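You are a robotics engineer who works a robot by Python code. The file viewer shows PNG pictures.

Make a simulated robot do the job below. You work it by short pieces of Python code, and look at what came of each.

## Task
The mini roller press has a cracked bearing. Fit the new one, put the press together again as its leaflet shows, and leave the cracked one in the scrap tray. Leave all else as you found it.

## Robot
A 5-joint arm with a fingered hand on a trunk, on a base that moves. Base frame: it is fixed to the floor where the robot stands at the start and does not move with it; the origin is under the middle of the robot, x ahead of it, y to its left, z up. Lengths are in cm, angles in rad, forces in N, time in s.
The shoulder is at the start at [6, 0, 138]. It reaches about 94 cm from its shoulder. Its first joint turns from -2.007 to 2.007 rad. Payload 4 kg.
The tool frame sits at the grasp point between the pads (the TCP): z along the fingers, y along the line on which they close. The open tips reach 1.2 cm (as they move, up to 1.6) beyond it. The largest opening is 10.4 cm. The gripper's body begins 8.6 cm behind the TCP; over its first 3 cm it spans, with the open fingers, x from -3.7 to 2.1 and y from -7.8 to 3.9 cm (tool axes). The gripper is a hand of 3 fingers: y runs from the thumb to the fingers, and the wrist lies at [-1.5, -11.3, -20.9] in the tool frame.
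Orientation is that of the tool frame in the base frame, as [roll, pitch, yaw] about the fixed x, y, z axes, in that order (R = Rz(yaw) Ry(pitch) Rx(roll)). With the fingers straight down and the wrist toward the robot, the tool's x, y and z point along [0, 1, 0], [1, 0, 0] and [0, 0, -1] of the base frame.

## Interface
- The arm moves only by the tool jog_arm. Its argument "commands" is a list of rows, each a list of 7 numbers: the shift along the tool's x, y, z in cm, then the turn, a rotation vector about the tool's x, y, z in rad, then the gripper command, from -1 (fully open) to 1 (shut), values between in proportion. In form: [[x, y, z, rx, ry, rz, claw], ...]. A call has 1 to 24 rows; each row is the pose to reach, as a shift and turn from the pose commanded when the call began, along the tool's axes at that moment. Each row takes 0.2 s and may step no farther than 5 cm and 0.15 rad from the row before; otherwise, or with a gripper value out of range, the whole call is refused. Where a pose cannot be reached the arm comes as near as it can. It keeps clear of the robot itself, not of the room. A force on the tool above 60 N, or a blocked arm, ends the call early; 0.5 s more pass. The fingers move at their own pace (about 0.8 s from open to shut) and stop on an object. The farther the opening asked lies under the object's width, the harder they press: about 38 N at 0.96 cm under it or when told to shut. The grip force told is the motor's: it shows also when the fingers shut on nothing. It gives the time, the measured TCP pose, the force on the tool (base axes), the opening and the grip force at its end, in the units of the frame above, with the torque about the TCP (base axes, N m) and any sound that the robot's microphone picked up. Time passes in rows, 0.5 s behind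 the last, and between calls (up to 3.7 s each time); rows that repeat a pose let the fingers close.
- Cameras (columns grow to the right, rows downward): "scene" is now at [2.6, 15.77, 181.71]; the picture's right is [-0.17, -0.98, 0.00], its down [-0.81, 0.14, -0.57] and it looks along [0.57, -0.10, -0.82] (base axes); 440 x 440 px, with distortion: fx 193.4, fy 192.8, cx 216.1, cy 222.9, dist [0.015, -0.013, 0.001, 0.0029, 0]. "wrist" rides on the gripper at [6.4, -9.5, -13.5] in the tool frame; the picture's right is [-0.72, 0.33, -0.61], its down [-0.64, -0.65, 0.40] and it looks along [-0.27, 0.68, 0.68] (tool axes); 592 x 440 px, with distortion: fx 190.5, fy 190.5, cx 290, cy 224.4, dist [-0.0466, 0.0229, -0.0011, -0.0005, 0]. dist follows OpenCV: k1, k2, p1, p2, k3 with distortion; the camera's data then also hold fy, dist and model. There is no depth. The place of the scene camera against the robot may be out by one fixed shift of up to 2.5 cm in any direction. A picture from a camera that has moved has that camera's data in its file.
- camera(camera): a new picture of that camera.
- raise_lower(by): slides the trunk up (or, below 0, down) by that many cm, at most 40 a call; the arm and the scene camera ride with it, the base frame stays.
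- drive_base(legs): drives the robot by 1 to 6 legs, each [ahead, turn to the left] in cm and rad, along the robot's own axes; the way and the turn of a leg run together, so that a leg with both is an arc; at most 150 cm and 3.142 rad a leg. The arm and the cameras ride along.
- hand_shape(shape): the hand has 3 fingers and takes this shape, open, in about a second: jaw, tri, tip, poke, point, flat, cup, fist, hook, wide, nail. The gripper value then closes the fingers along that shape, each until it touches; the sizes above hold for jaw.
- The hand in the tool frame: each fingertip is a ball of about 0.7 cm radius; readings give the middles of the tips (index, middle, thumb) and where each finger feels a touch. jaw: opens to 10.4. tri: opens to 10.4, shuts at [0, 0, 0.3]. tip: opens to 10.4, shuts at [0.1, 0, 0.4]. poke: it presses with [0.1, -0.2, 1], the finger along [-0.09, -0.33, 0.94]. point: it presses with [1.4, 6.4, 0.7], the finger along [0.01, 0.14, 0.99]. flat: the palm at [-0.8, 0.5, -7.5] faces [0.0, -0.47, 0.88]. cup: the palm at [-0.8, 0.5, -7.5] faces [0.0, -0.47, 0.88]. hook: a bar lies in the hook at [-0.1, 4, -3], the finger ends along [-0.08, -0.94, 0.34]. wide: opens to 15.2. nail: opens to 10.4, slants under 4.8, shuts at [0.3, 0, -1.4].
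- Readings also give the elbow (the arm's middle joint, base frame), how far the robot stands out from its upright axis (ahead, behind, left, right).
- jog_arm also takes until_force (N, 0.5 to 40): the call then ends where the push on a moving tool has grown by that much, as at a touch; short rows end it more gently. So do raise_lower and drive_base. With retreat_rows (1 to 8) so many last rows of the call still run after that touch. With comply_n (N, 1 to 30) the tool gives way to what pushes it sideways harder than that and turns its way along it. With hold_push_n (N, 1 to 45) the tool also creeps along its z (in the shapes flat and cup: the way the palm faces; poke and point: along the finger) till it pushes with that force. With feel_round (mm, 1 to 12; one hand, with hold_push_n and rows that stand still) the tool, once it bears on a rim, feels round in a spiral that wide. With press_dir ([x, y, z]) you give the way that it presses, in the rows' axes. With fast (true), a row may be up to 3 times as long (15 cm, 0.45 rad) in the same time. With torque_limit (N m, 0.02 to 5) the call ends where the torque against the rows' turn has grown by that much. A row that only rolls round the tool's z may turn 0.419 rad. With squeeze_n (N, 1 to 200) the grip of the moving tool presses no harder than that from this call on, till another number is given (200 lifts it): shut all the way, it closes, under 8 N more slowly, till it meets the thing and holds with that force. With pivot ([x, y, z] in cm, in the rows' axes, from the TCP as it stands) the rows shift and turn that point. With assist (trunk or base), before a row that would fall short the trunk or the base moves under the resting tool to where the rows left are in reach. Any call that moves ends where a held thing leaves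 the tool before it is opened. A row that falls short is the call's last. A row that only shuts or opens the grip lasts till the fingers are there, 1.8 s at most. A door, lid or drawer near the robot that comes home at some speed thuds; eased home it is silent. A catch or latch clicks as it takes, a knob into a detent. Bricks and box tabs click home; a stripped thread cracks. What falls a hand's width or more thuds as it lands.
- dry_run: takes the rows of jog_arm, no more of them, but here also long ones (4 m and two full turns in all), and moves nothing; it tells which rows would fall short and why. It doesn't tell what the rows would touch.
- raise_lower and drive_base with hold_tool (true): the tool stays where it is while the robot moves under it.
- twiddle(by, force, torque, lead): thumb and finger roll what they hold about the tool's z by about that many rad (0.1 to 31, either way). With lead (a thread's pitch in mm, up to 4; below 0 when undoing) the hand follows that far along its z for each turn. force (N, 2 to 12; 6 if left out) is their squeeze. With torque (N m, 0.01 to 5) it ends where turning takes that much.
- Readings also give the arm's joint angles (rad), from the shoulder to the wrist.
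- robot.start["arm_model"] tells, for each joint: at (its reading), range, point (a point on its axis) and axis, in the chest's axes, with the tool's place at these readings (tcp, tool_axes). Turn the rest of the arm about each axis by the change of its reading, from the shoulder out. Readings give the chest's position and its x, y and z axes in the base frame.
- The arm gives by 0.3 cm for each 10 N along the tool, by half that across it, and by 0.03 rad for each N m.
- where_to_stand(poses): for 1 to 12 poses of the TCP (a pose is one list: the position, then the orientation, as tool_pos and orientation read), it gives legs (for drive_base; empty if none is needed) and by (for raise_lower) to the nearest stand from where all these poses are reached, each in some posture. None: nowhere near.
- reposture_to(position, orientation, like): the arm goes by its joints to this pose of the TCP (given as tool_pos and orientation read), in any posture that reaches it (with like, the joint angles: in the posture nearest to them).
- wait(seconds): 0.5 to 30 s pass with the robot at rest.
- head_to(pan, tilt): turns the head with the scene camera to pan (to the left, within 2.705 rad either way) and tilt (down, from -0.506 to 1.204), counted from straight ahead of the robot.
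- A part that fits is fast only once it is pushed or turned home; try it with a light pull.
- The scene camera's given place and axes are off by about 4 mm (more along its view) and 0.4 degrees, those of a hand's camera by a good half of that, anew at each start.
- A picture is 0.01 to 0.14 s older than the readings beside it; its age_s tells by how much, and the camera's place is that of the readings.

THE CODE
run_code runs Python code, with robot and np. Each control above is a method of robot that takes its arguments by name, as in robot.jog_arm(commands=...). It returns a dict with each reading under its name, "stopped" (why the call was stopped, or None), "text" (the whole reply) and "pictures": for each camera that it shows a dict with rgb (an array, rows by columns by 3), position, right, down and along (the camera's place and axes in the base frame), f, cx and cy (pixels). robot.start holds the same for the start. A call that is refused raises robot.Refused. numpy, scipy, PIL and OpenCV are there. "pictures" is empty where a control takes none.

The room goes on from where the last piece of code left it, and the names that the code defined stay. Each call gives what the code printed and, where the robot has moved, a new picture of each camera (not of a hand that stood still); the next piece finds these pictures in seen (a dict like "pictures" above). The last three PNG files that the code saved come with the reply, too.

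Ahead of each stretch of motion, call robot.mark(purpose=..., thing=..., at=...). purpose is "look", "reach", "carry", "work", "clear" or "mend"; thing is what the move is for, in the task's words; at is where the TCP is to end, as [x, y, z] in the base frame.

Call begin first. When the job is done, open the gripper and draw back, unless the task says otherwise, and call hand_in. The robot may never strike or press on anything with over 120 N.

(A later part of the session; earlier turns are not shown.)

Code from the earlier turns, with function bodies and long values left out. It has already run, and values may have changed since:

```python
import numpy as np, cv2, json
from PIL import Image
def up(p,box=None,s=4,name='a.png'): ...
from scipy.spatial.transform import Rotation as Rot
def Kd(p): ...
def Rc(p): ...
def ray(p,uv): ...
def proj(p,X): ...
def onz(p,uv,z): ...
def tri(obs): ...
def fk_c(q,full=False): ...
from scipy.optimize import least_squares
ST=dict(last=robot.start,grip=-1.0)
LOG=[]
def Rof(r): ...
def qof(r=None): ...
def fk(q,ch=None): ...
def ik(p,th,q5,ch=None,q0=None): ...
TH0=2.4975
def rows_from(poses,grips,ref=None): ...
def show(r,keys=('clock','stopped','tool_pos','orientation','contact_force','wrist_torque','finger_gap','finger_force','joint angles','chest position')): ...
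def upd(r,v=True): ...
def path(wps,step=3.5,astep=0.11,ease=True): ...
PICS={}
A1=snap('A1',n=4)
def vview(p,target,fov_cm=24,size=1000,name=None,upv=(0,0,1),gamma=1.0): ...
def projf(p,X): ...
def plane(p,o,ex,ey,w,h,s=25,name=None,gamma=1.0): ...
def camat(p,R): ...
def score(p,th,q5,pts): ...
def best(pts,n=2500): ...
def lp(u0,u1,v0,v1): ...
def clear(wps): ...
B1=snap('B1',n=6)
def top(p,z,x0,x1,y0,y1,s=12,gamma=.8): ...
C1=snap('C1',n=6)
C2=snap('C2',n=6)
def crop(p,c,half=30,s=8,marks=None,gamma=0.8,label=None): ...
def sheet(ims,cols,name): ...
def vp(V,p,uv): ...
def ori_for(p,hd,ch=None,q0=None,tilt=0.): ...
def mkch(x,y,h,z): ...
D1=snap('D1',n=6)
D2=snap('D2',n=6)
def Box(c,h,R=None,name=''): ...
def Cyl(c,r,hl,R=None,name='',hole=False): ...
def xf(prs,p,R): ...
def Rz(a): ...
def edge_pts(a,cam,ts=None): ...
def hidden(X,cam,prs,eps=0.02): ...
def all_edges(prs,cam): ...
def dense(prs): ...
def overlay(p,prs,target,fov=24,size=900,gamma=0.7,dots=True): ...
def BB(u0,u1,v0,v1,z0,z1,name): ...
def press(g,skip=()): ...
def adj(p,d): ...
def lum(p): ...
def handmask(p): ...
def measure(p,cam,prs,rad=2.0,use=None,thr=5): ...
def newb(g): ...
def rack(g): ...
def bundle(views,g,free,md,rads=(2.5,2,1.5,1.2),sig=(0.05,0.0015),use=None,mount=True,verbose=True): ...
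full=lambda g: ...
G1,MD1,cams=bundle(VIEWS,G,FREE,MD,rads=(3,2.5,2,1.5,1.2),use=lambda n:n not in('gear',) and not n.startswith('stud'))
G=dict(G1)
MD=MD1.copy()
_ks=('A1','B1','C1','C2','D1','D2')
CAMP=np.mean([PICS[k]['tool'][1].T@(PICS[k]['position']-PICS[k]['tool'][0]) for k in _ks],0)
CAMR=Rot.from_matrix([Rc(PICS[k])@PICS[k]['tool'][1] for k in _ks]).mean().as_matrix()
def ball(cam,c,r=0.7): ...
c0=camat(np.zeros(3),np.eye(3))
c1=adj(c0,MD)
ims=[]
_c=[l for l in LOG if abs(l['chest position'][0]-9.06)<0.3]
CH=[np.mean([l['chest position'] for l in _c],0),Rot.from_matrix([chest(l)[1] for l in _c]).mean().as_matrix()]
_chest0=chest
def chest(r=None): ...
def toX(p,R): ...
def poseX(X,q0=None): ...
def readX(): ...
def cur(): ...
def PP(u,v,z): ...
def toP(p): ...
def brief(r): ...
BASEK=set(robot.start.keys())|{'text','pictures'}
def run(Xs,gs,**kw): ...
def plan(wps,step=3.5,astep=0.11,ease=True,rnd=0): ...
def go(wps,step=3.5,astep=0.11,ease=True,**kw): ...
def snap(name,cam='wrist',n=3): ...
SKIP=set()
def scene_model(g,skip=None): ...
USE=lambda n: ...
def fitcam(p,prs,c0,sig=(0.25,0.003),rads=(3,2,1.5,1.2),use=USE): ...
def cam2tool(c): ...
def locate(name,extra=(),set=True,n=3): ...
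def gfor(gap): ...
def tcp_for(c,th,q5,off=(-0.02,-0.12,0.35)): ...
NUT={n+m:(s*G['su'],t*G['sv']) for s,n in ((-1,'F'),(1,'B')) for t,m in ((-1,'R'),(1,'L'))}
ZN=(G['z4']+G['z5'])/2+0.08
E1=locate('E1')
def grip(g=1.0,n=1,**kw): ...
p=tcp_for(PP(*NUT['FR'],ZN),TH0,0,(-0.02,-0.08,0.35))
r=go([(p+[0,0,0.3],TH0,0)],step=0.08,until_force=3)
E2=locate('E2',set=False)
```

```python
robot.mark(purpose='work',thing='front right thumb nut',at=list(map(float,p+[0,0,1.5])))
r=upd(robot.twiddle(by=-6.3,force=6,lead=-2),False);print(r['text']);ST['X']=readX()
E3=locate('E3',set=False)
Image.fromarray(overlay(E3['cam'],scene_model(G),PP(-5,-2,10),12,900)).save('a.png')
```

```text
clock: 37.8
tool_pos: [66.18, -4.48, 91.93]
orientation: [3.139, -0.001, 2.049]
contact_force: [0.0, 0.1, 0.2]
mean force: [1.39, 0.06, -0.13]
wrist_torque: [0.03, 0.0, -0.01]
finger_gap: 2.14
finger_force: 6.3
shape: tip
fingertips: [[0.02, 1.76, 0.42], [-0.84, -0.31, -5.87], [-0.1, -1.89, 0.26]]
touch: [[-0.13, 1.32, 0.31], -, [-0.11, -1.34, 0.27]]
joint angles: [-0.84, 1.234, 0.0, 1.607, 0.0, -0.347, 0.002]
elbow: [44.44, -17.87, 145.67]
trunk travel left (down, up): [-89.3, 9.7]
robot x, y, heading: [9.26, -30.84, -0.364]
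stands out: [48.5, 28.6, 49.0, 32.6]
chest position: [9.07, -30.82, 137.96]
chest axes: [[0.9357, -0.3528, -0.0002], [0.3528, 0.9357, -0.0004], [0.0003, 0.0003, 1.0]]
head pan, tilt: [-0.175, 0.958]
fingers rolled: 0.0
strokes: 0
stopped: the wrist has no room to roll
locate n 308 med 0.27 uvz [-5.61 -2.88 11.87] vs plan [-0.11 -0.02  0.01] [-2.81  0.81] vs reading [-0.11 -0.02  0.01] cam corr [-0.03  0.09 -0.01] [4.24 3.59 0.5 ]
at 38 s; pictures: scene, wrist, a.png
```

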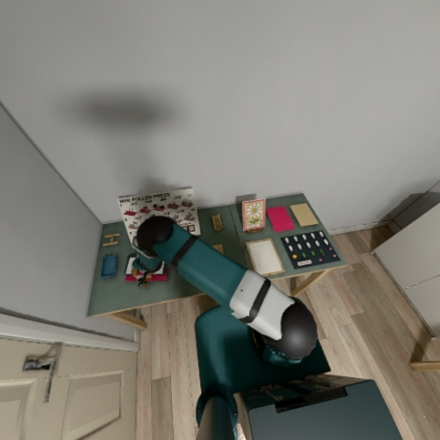

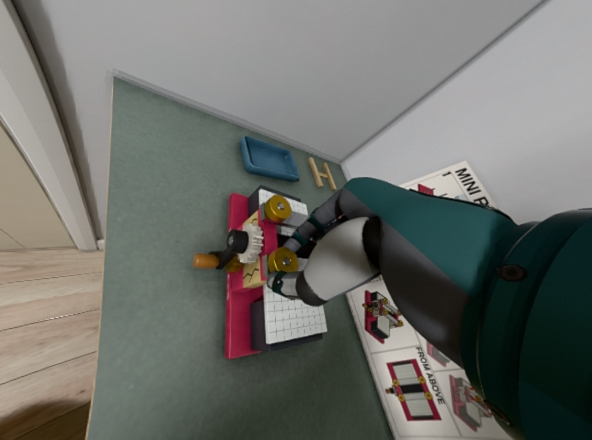

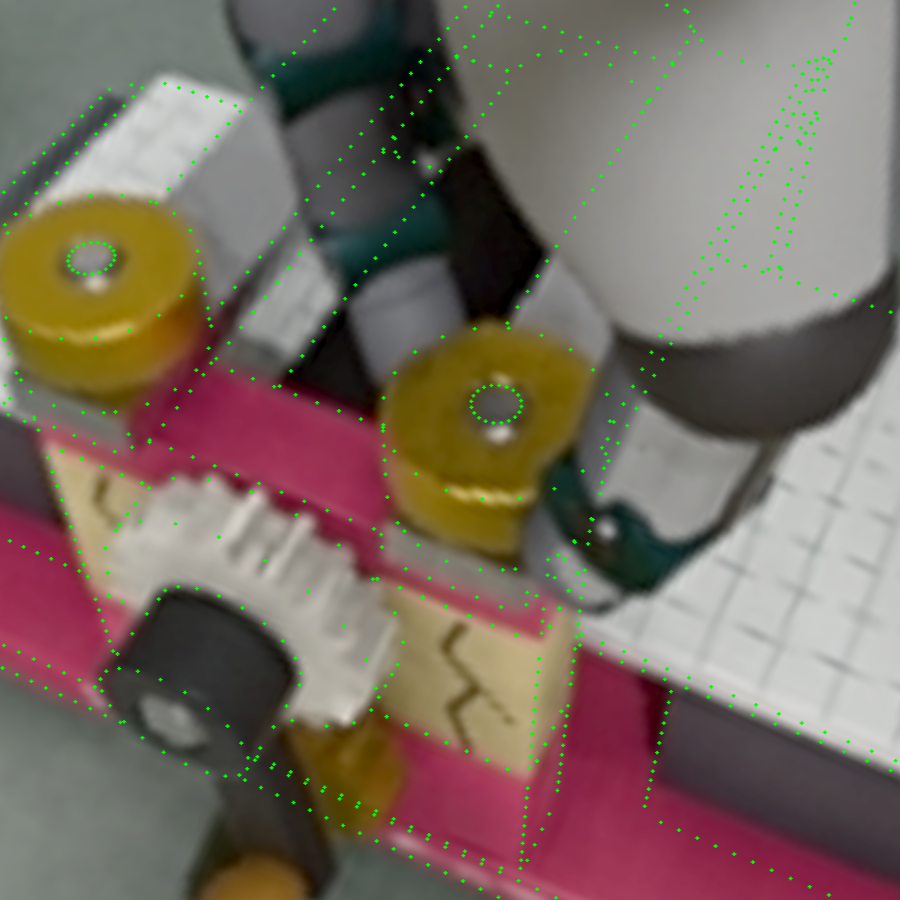

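```python
def diffim(a,b,box,s=4):
    A=a['rgb'].astype(float);B=b['rgb'].astype(float);d=np.clip(128+3*(B*A.mean()/B.mean()-A),0,255).astype(np.uint8)
    return np.array(Image.fromarray(d).crop(box).resize(((box[2]-box[0])*s,(box[3]-box[1])*s),Image.BICUBIC))
Image.fromarray(diffim(E2,E3,(90,60,400,420),3)).save('a.png')
for k in ('E1','E2','E3'):
    p_=PICS[k];print(k,p_['position'],p_['along'],p_['tool'][0])
sheet([crop(p_,(283,262),32,10,gamma=0.6) for p_ in (E2,E3)]+[crop(p_,(278,208),32,10,gamma=0.6) for p_ in (E2,E3)],2,'b.png')
```

```text
E1 [ 54.74  -3.16 107.72] [ 0.73  0.08 -0.68] [66.16 -4.56 94.17]
E2 [ 54.64  -3.12 105.56] [ 0.73  0.08 -0.68] [66.13 -4.48 91.92]
E3 [ 54.69  -3.11 105.57] [ 0.73  0.08 -0.68] [66.18 -4.48 91.93]
at 38 s; pictures: a.png, b.png
```

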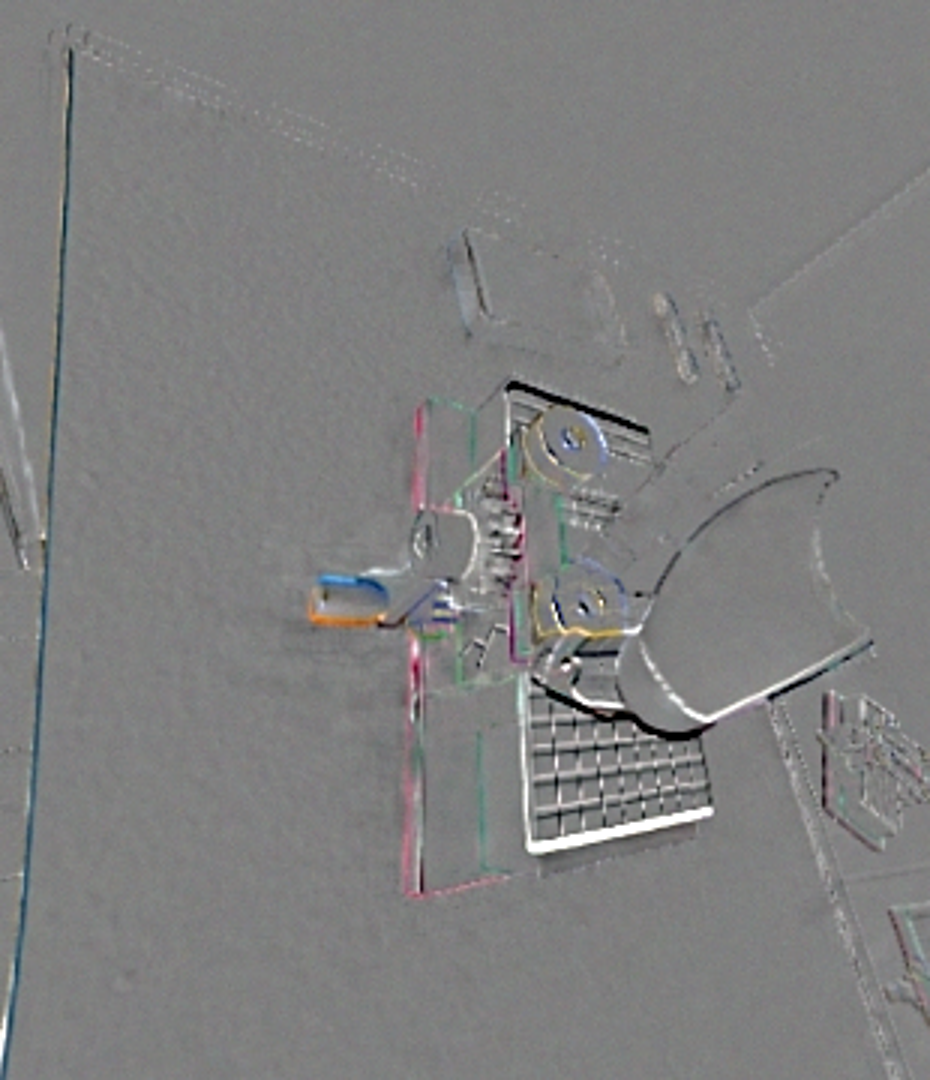

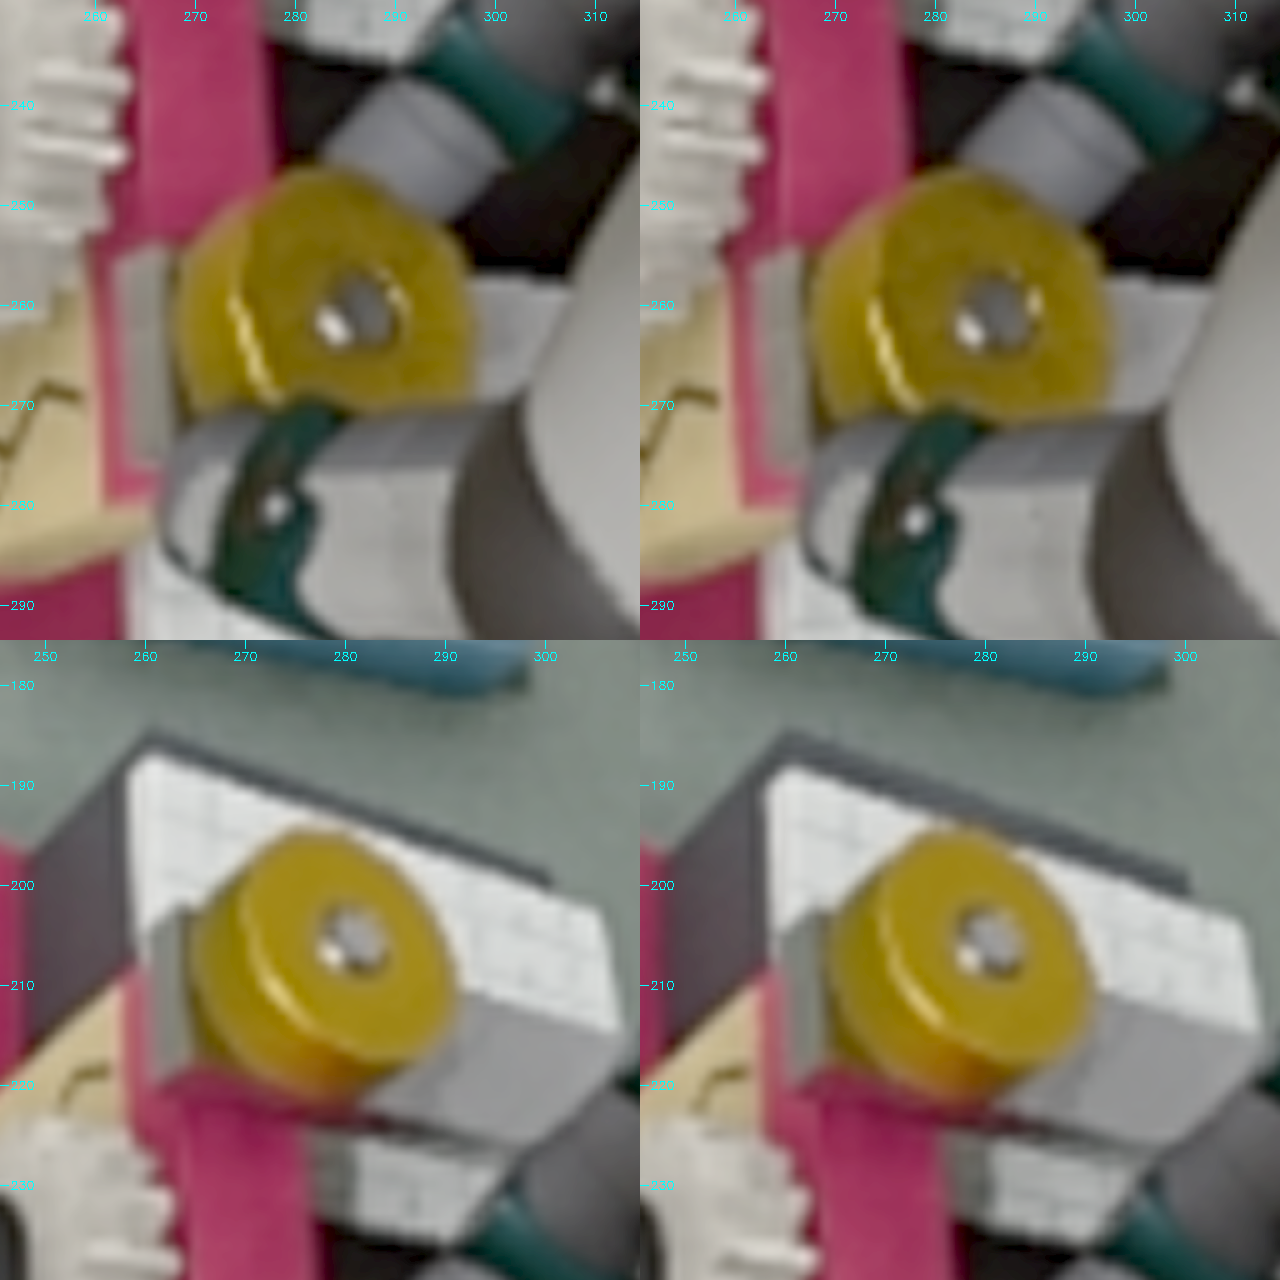

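```python
E4=snap('E4');r=upd(robot.wait(seconds=1.5),False);brief(r);E5=snap('E5')
sheet([diffim(E3,E4,(170,170,350,370),4),diffim(E4,E5,(170,170,350,370),4)],2,'a.png')
```

```text
t 39.3 stop None | uvz [-5.65 -2.93 11.98] F [1.6, -1.6, 0.6] T [0.01, -0.02, -0.01] gap 2.18 grip 8.2 tips [0.02, 1.76, 0.42] [0.05, -1.89, 0.26]
    {'mean force': [1.27, -0.4, 0.03], 'touch': [[-0.04, 1.3, 0.48], None, [0.07, -1.28, 0.26]]}
at 39 s; pictures: scene, wrist, a.png
```

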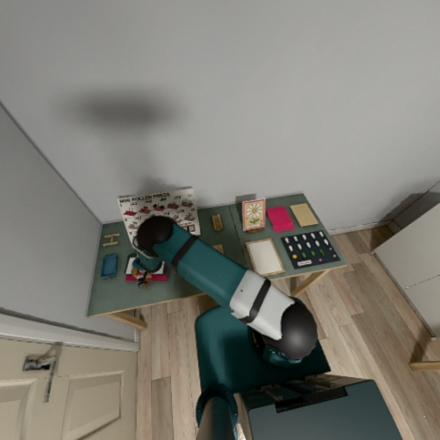

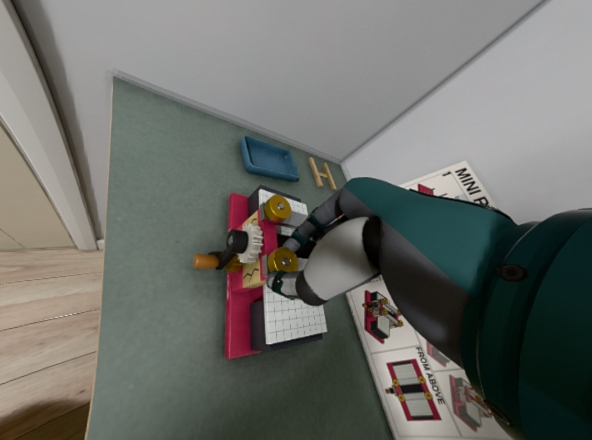

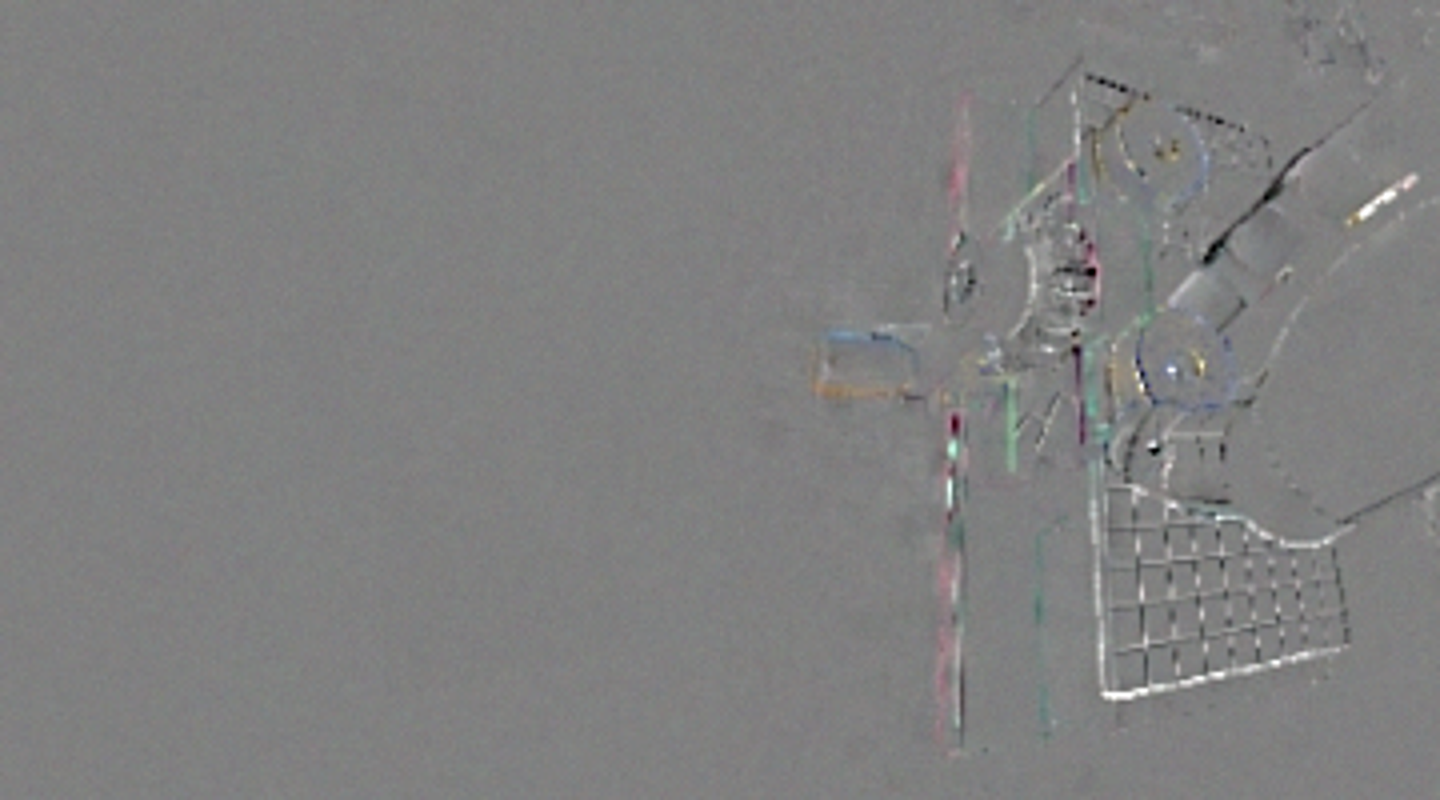

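```python
p0=ST['X'][:3].copy()
r=go([(p0+[0,0,0.6],TH0,0)],step=0.2,ease=False,until_force=9,squeeze_n=12)
E6=locate('E6',set=False,n=1)
Image.fromarray(overlay(E6['cam'],scene_model(G),PP(-5,-2,10),12,900)).save('a.png')
Image.fromarray(diffim(E5,E6,(90,60,400,420),3)).save('b.png')
```

```text
t 41.0 stop stopped in row 4: the force on the tool changed by as much as was asked; the commanded pose now lies on the row's line, as far along as the tool got | uvz [-5.51 -3.03 12.01] F [0.5, 1.1, -2.3] T [0.02, 0.0, 0.03] gap 2.01 grip 12.6 tips [0.02, 1.76, 0.42] [-0.01, -1.81, 0.3]
    {'touch': [[-0.11, 1.34, 0.43], None, [0.12, -1.3, 0.32]], "joints allow a turn about the tool's z of": [0.0, 0.0], 'stopped in row 4': "the force on the tool changed by as much as was asked; the commanded pose now lies on the row's line, as far along as the tool got"}
locate n 304 med 0.28 uvz [-5.61 -2.93 11.94] vs plan [-0.1   0.1  -0.07] [-5.34  2.59] vs reading [-0.1   0.1  -0.07] cam corr [ 0.02  0.03 -0.03] [3.43 3.67 0.32]
at 41 s; pictures: scene, wrist, a.png, b.png
```

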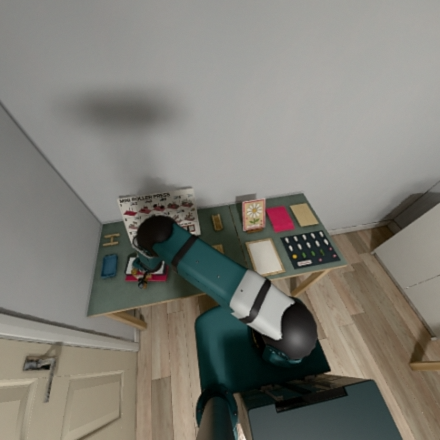

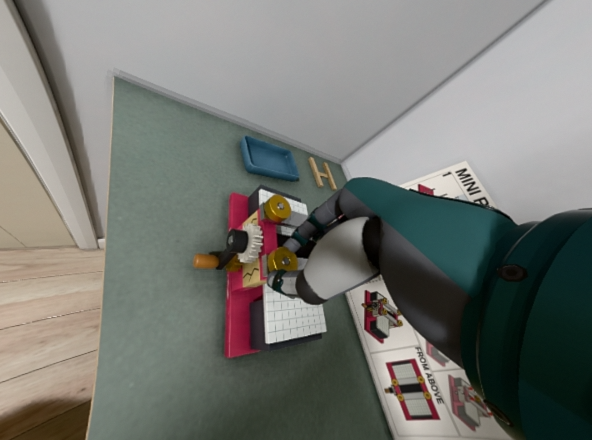

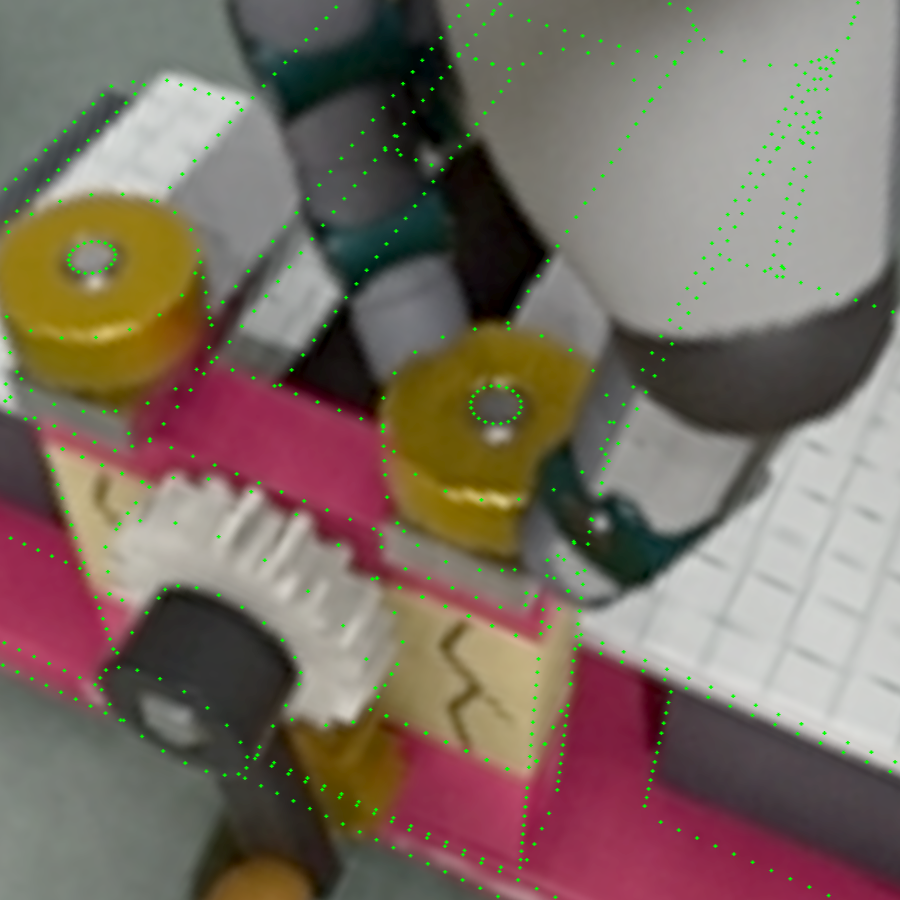

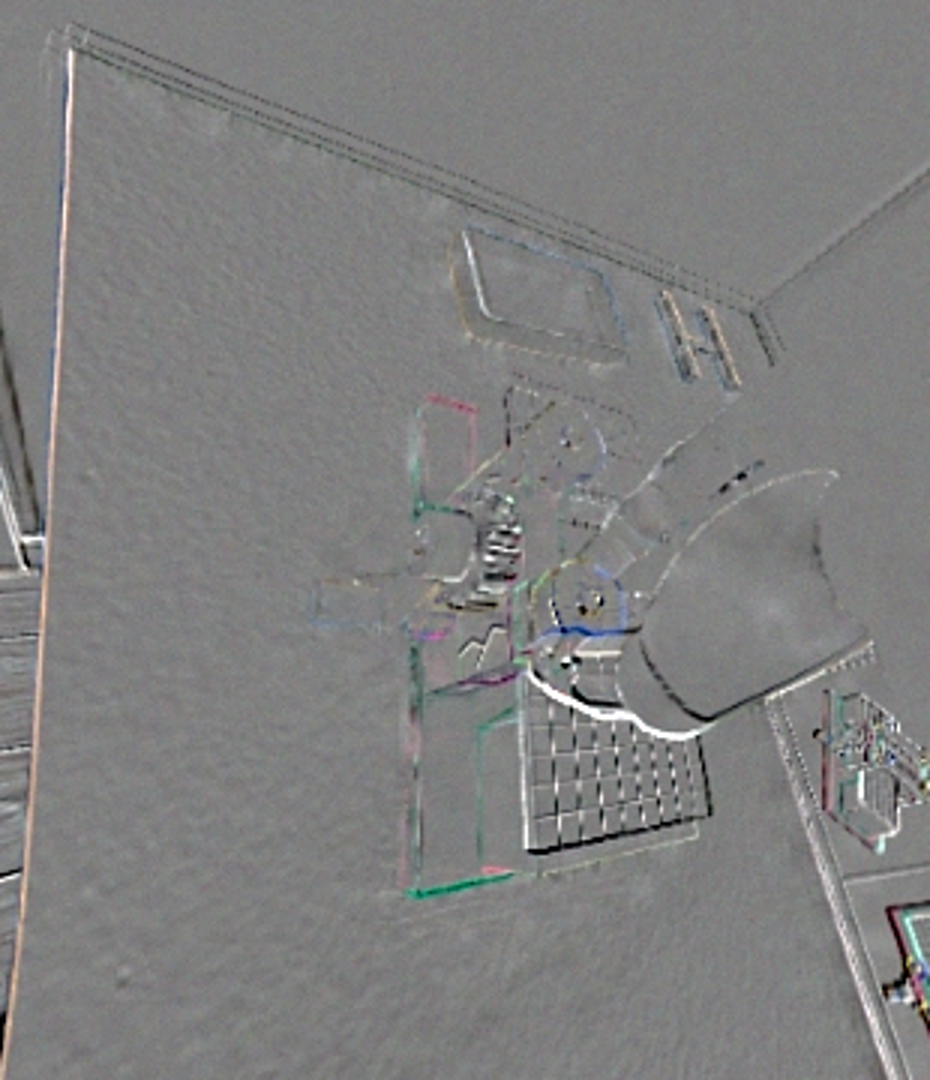

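```python
cB=adj(B1,MD);cC1=adj(C1,MD);cC2=adj(C2,MD);cD1=adj(D1,MD)
LBR2=tri([(cC1,(332.5,327)),(cC2,(250,166.5)),(cD1,(171.8,192.5))])[0];LTL2=tri([(cC1,(311,29)),(adj(A1,MD),(280.5,129.5)),(adj(D2,MD),(404.5,123))])[0];LBL2=tri([(cC1,(179.5,180.5)),(adj(A1,MD),(195.5,207)),(cB,(28,55))])[0]
print(LBR2,LTL2,LBL2)
lex=(LBR2-LBL2)/np.linalg.norm(LBR2-LBL2);ley=LBL2-LTL2;ley-=lex*(ley@lex);ley/=np.linalg.norm(ley);ln=np.cross(ley,lex);LTL=LTL2
a=plane(cB,LTL+lex*31.5+ley*11,lex,ley,8.5,8.5,80);b=plane(cC2,LTL+lex*31.5+ley*11,lex,ley,8.5,8.5,80)
c=plane(cC1,LTL+lex*0.5+ley*2.7,lex,ley,8.5,8.5,80,gamma=.6);d=plane(cD1,LTL+lex*31.5+ley*11,lex,ley,8.5,8.5,80)
sheet([a,b,c,d],2,'a.png')
```

```text
[ 77.68 -40.78  80.58] [106.08  -6.24 106.3 ] [91.88 -1.36 80.29]
at 41 s; pictures: a.png
```

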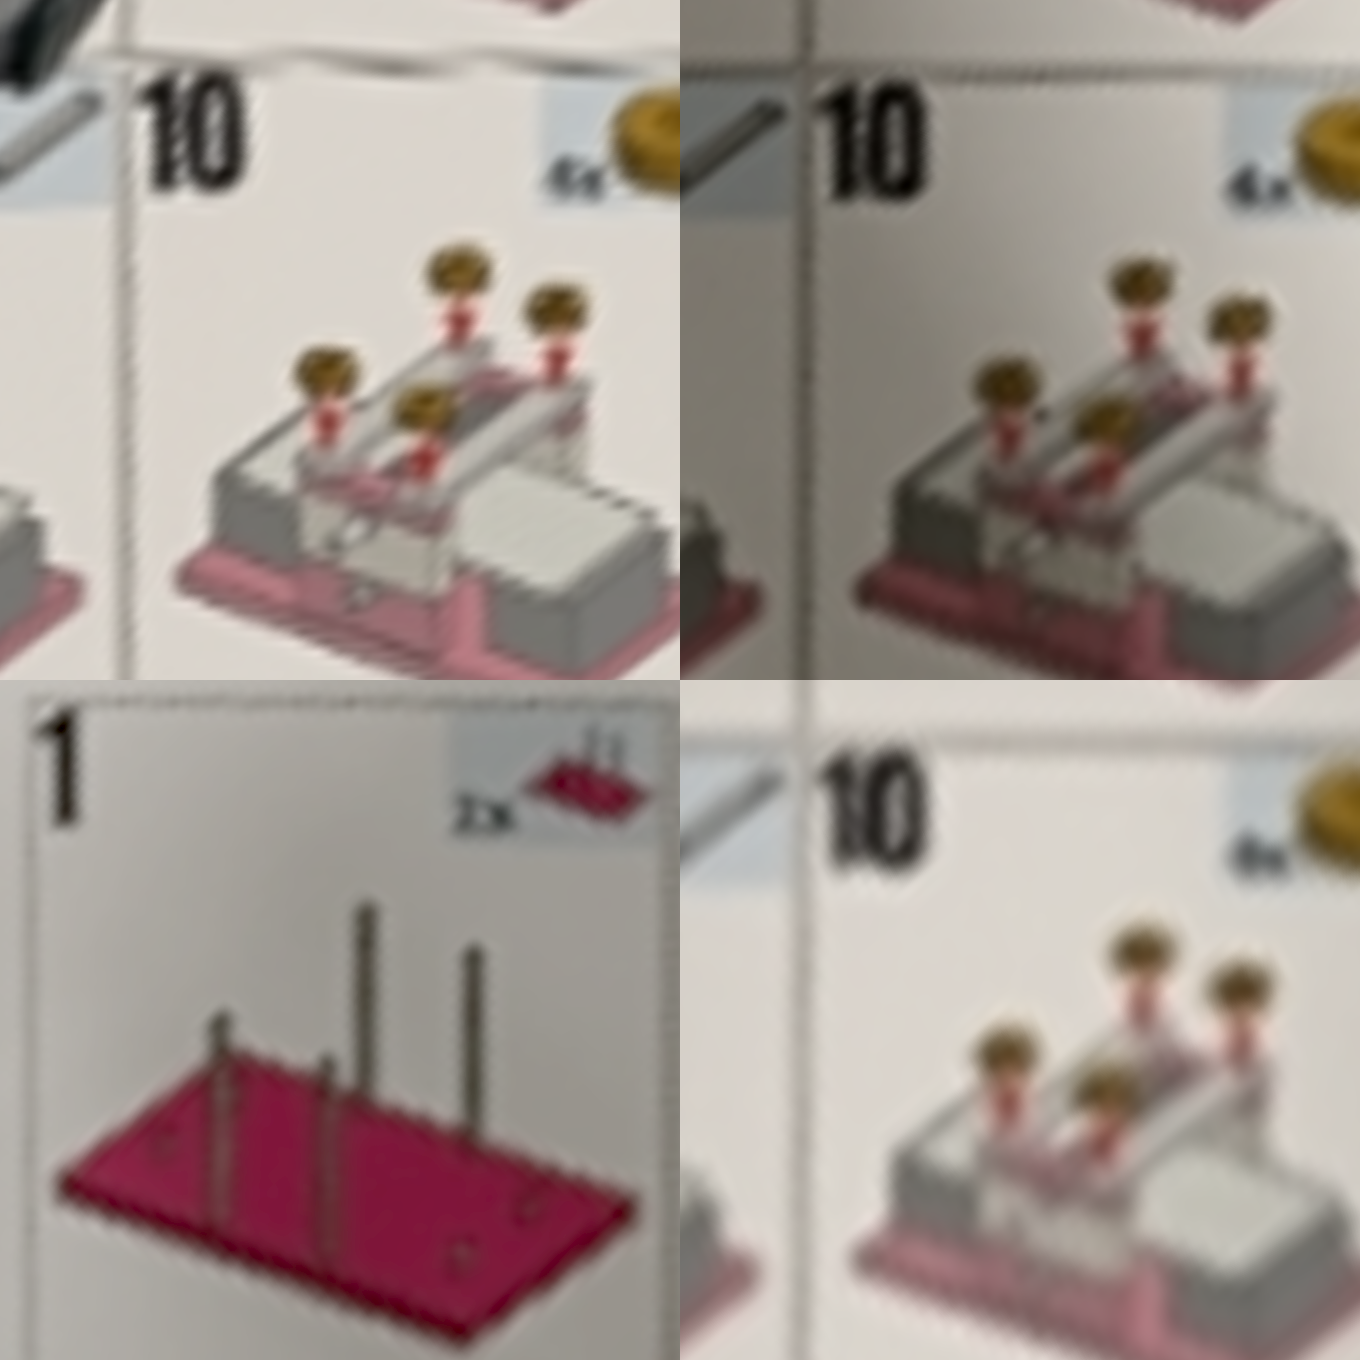

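```python
X=ST['X'].copy();Xs=[X+[0,0,d,0,0] for d in (0.17,0.34,0.5,0.5,0.5)]
r=run(Xs,[1]*5,squeeze_n=16)
E7=locate('E7',set=False,n=1)
Image.fromarray(overlay(E7['cam'],scene_model(G),PP(-5,-2,10),12,900)).save('a.png')
Image.fromarray(diffim(E6,E7,(90,60,400,420),3)).save('b.png')
```

```text
t 42.1 stop None | uvz [-5.46 -2.97 12.2 ] F [0.5, 2.7, -10.8] T [-0.01, 0.01, 0.07] gap 2.01 grip 16.5 tips [0.02, 1.76, 0.42] [-0.07, -1.83, 0.26]
    {'mean force': [0.95, 2.7, -10.99], 'touch': [[-0.1, 1.39, 0.33], None, [0.01, -1.24, 0.29]], "joints allow a turn about the tool's z of": [0.0, 0.0]}
locate n 306 med 0.25 uvz [-5.62 -2.92 12.06] vs plan [-0.11  0.11 -0.45] [-2.41  3.03] vs reading [-0.15  0.05 -0.14] cam corr [-0.06  0.07  0.01] [4.7  2.23 0.34]
at 42 s; pictures: scene, wrist, a.png, b.png
```

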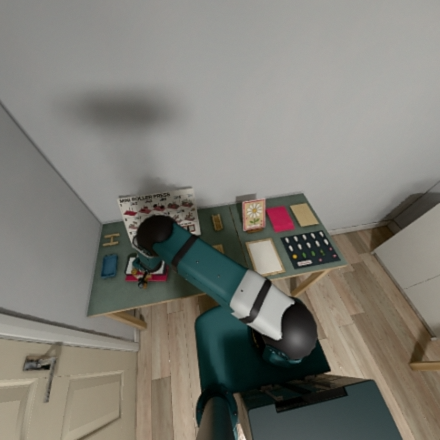

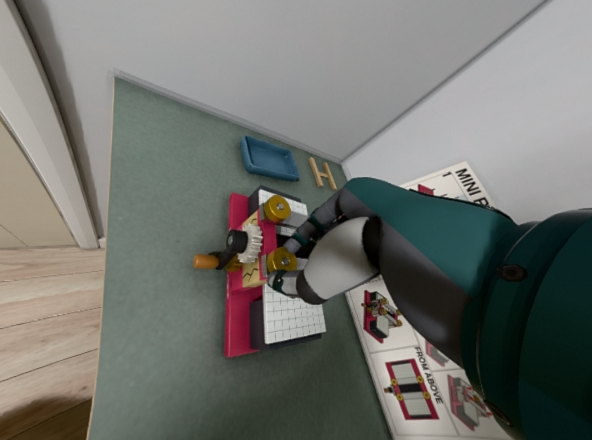

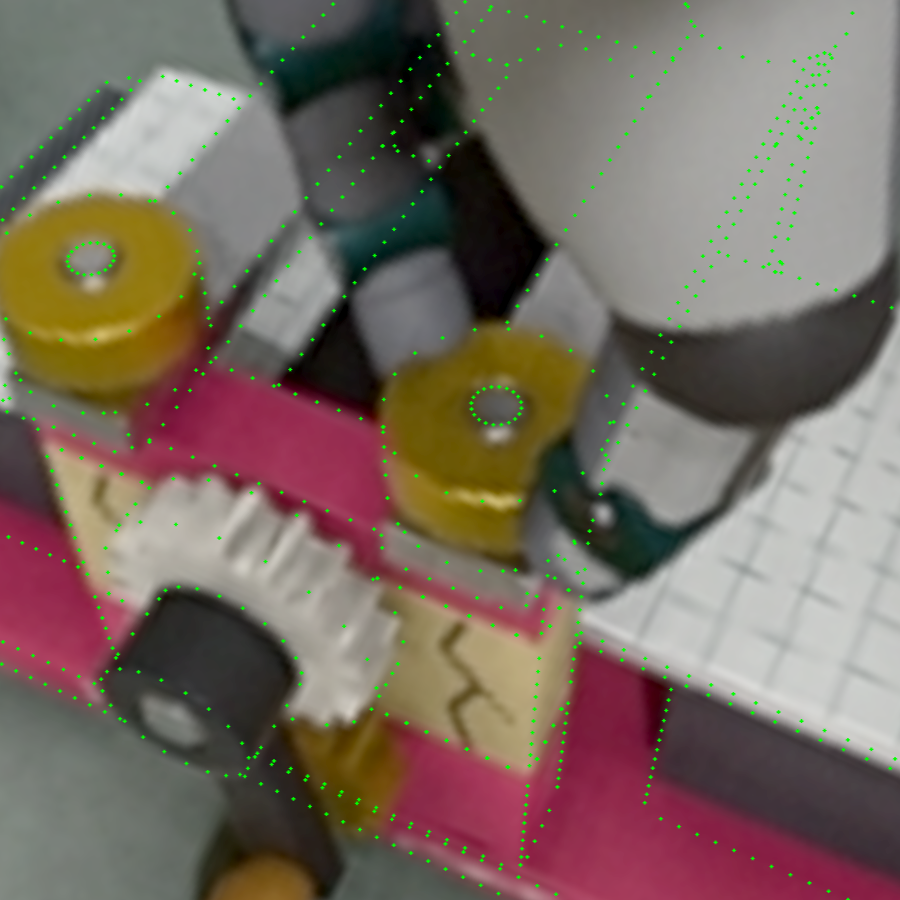

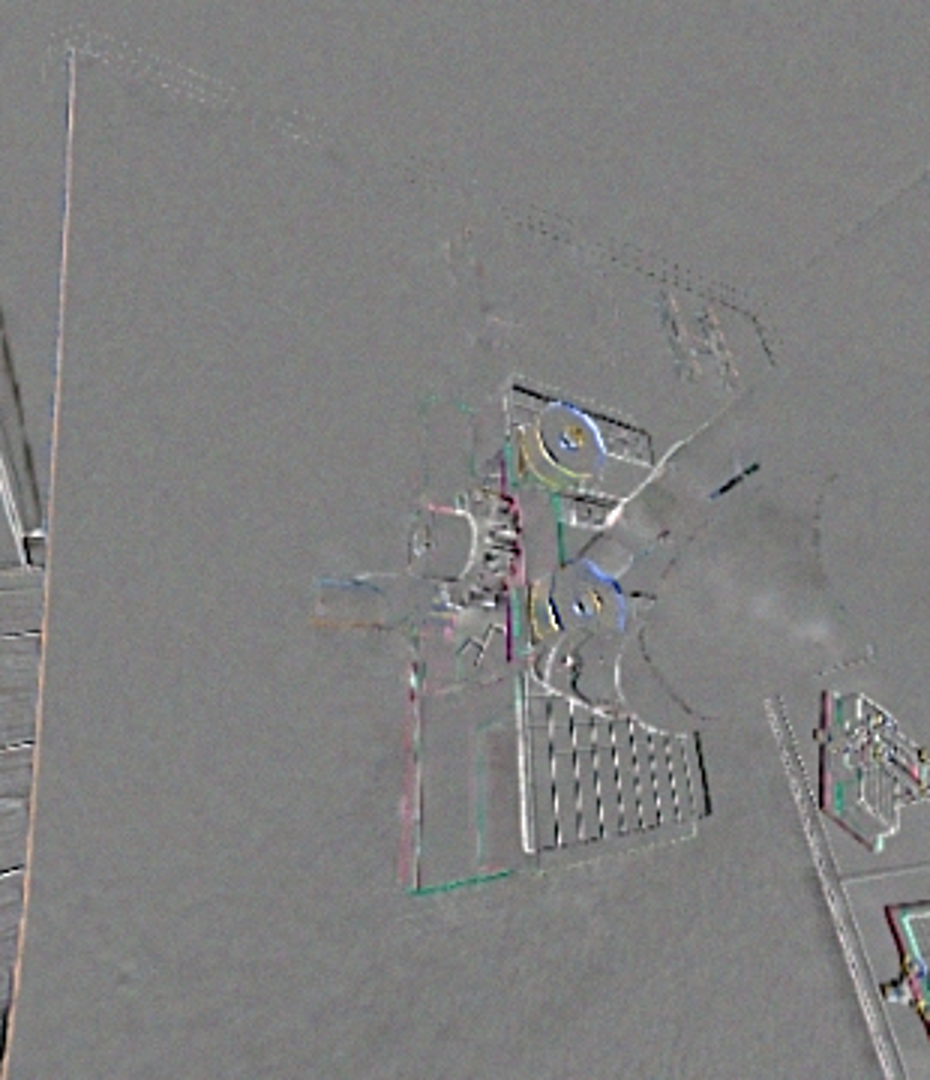

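```python
X=ST['X'].copy();Xs=[X+[0,0,d,0,0] for d in (0.1,0.25,0.4,0.5,0.5,0.5)]
r=run(Xs,[1]*6,squeeze_n=26)
print(r['text'][-300:])
E8=locate('E8',set=False,n=1)
Image.fromarray(overlay(E8['cam'],scene_model(G),PP(-5,-2,10),12,900)).save('a.png')
```

```text
t 43.8 stop stopped in row 6: the held thing left the tool; the commanded pose is now the measured one | uvz [-5.46 -2.97 13.24] F [0.1, -1.0, 1.6] T [0.02, 0.02, 0.0] gap 0.0 grip 8.2 tips [0.11, 0.61, 0.34] [0.03, -0.76, 0.27]
    {'mean force': [-0.09, -1.36, 1.01], 'touch': [[0.4, 0.73, 1.1], None, None], "joints allow a turn about the tool's z of": [0.0, 0.0], 'stopped in row 6': 'the held thing left the tool; the commanded pose is now the measured one'}
30.84, -0.364]
stands out: [48.6, 28.6, 49.0, 32.6]
chest position: [9.03, -30.88, 138.06]
chest axes: [[0.9357, -0.3528, 0.0], [0.3528, 0.9357, -0.0002], [0.0001, 0.0002, 1.0]]
head pan, tilt: [-0.175, 0.958]
stopped in row 6: the held thing left the tool; the commanded pose is now the measured one
locate n 334 med 0.29 uvz [-5.59 -2.94 13.19] vs plan [-0.13  0.03 -0.05] [-0.92  1.67] vs reading [-0.13  0.03 -0.05] cam corr [-0.12  0.16 -0.07] [ 2.95  2.95 -0.8 ]
at 44 s; pictures: scene, wrist, a.png
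```

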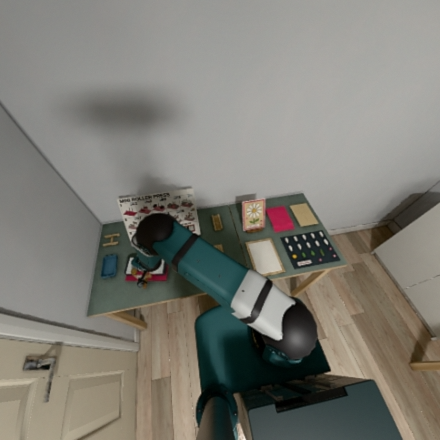

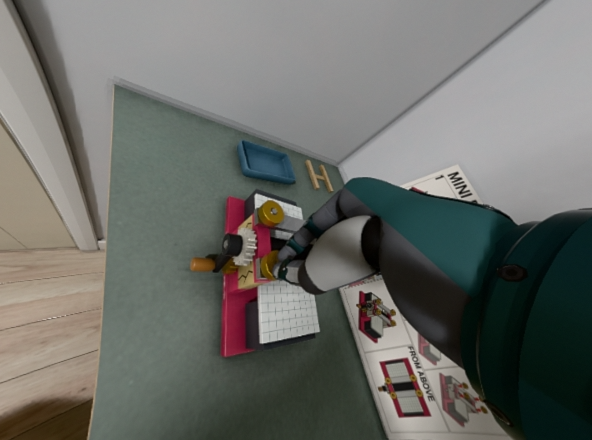

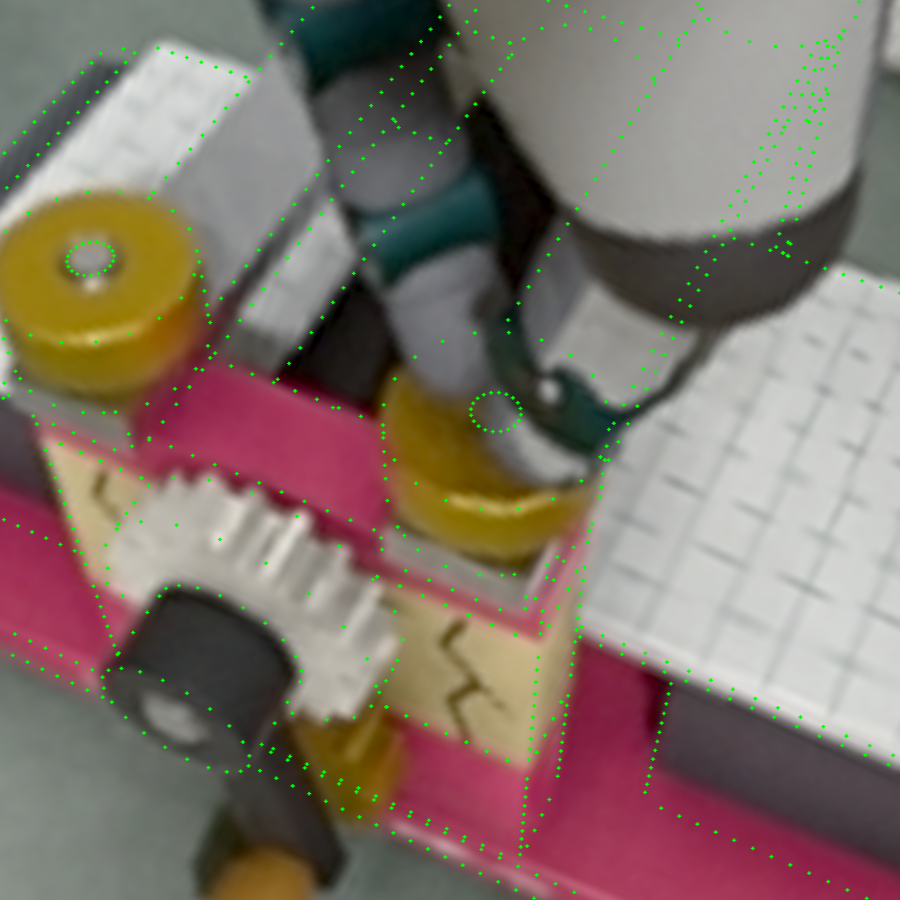

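```python
USE=lambda n:n not in('gear','bed') and not n.startswith('stud')
fitcam.__defaults__=((0.25,0.003),(3,2,1.5,1.2),USE)
c,x,k,med=fitcam(E8,scene_model(G),adj(E8,MD));t,R=cam2tool(c);print(toP(t),x,med);ST['X']=toX(t,R)
p=tcp_for(PP(*NUT['FR'],11.0),TH0,0,(0.0,-0.05,0.35))
robot.mark(purpose='mend',thing='front right thumb nut',at=list(map(float,p)))
X=ST['X'].copy();up_=X+[0,0,0.25,0,0];up_[3:]=TH0,0
r=run([up_,up_,up_,np.r_[p+[0,0,1.2],TH0,0],np.r_[p+[0,0,0.5],TH0,0],np.r_[p,TH0,0]],[0.6,0.2,0.15,0.15,0.15,0.15])
E9=locate('E9',set=False,n=1)
r=upd(robot.twiddle(by=-1.0,force=8),False);print(r['text']);
E10=locate('E10',set=False,n=1)
sheet([crop(p_,(283,258),36,9,gamma=0.6) for p_ in (E9,E10)],2,'a.png')
```

```text
[-5.59 -2.93 13.18] [-0.12  0.14 -0.06  0.    0.   -0.  ] 0.2571820476767999
t 46.0 stop None | uvz [-5.51 -3.01 11.14] F [0.2, 0.4, -0.1] T [0.0, 0.01, 0.0] gap 4.23 grip 0.0 tips [0.05, 2.98, 0.42] [0.0, -2.86, 0.23]
    {"joints allow a turn about the tool's z of": [0.0, 0.0]}
locate n 266 med 0.27 uvz [-5.59 -2.9  11.21] vs plan [-0.03 -0.05 -0.13] [-1.94  1.55] vs reading [-0.08  0.11  0.07] cam corr [0.   0.11 0.03] [4.1  2.24 0.29]
clock: 54.1
tool_pos: [66.13, -4.66, 91.47]
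orientation: [-3.14, -0.001, 2.05]
contact_force: [0.3, -0.9, 0.1]
mean force: [-0.32, -0.1, 0.01]
wrist_torque: [0.01, 0.01, 0.04]
finger_gap: 3.26
finger_force: 0.0
shape: tip
fingertips: [[0.59, 2.18, 0.42], [-0.87, -0.3, -4.98], [-0.53, -2.15, 0.31]]
joint angles: [-0.84, 1.25, 0.0, 1.593, 0.0, -0.347, 0.0]
elbow: [44.03, -17.46, 145.15]
trunk travel left (down, up): [-89.3, 9.7]
robot x, y, heading: [9.26, -30.84, -0.364]
stands out: [48.5, 28.6, 49.3, 32.6]
chest position: [9.04, -30.88, 138.05]
chest axes: [[0.9357, -0.3527, 0.0], [0.3527, 0.9357, -0.0002], [0.0001, 0.0002, 1.0]]
head pan, tilt: [-0.175, 0.958]
fingers rolled: -0.681
strokes: 2
stopped: it turns too hard, or the strokes slip, at about 0.21 N m
locate n 265 med 0.29 uvz [-5.59 -2.96 11.24] vs plan [-0.03 -0.1  -0.1 ] [-1.99  1.51] vs reading [-0.13  0.08 -0.16] cam corr [-0.06  0.02 -0.  ] [ 3.    1.89 -0.99]
at 54 s; pictures: scene, wrist, a.png
```

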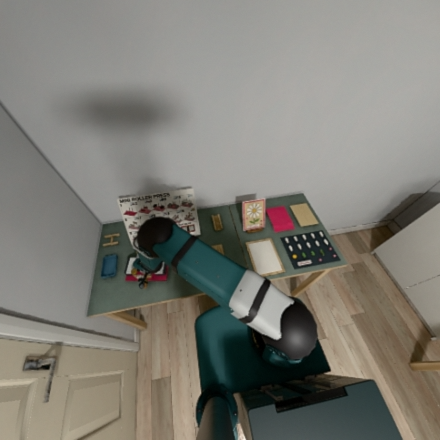

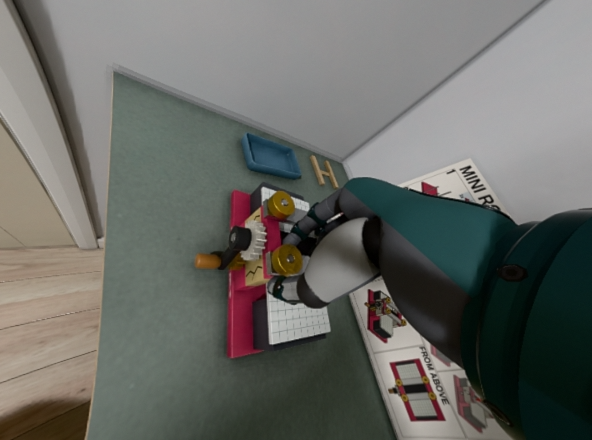

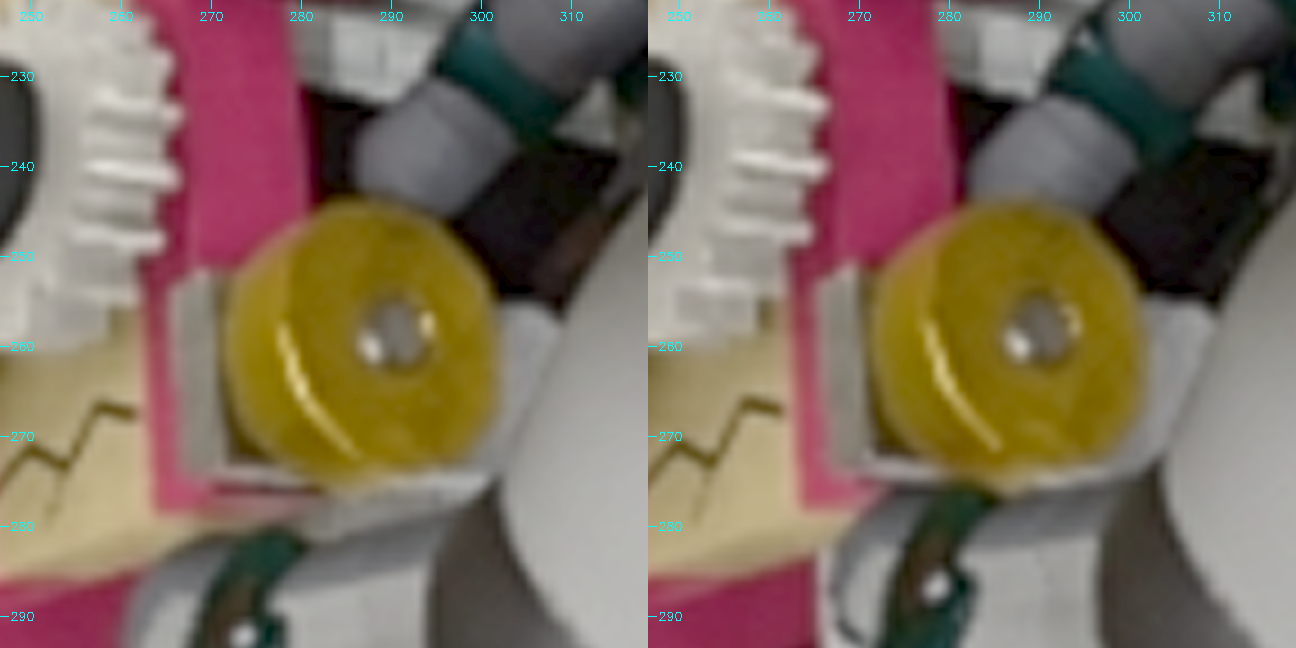

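```python
robot.mark(purpose='work',thing='front right thumb nut',at=list(map(float,p)))
r=upd(robot.twiddle(by=-1.0,force=12),False);print(r['text'][-330:]);brief(r)
E11=locate('E11',set=False,n=3)
sheet([crop(p_,(287,258),22,14,gamma=0.8) for p_ in (E9,E10,E11)]+[diffim(E10,E11,(265,236,309,280),14)],2,'a.png')
```

```text
y, heading: [9.26, -30.84, -0.364]
stands out: [48.6, 28.6, 49.3, 32.6]
chest position: [9.04, -30.88, 138.05]
chest axes: [[0.9357, -0.3527, 0.0], [0.3527, 0.9357, -0.0002], [0.0001, 0.0002, 1.0]]
head pan, tilt: [-0.175, 0.958]
fingers rolled: -0.628
strokes: 2
stopped: it turns too hard, or the strokes slip, at about 0.24 N m
t 61.4 stop it turns too hard, or the strokes slip, at about 0.24 N m | uvz [-5.42 -3.06 11.42] F [0.2, 0.9, 0.6] T [0.0, 0.02, -0.01] gap 3.18 grip 0.1 tips [0.59, 2.18, 0.42] [-0.57, -2.03, 0.37]
    {'mean force': [-0.35, -0.82, 0.15], 'fingers rolled': -0.628, 'strokes': 2}
locate n 268 med 0.28 uvz [-5.55 -2.98 11.28] vs plan [ 0.01 -0.13 -0.06] [-2.05  1.14] vs reading [-0.13  0.08 -0.14] cam corr [-0.04  0.02 -0.02] [ 3.01  1.65 -0.75]
at 61 s; pictures: scene, wrist, a.png
```

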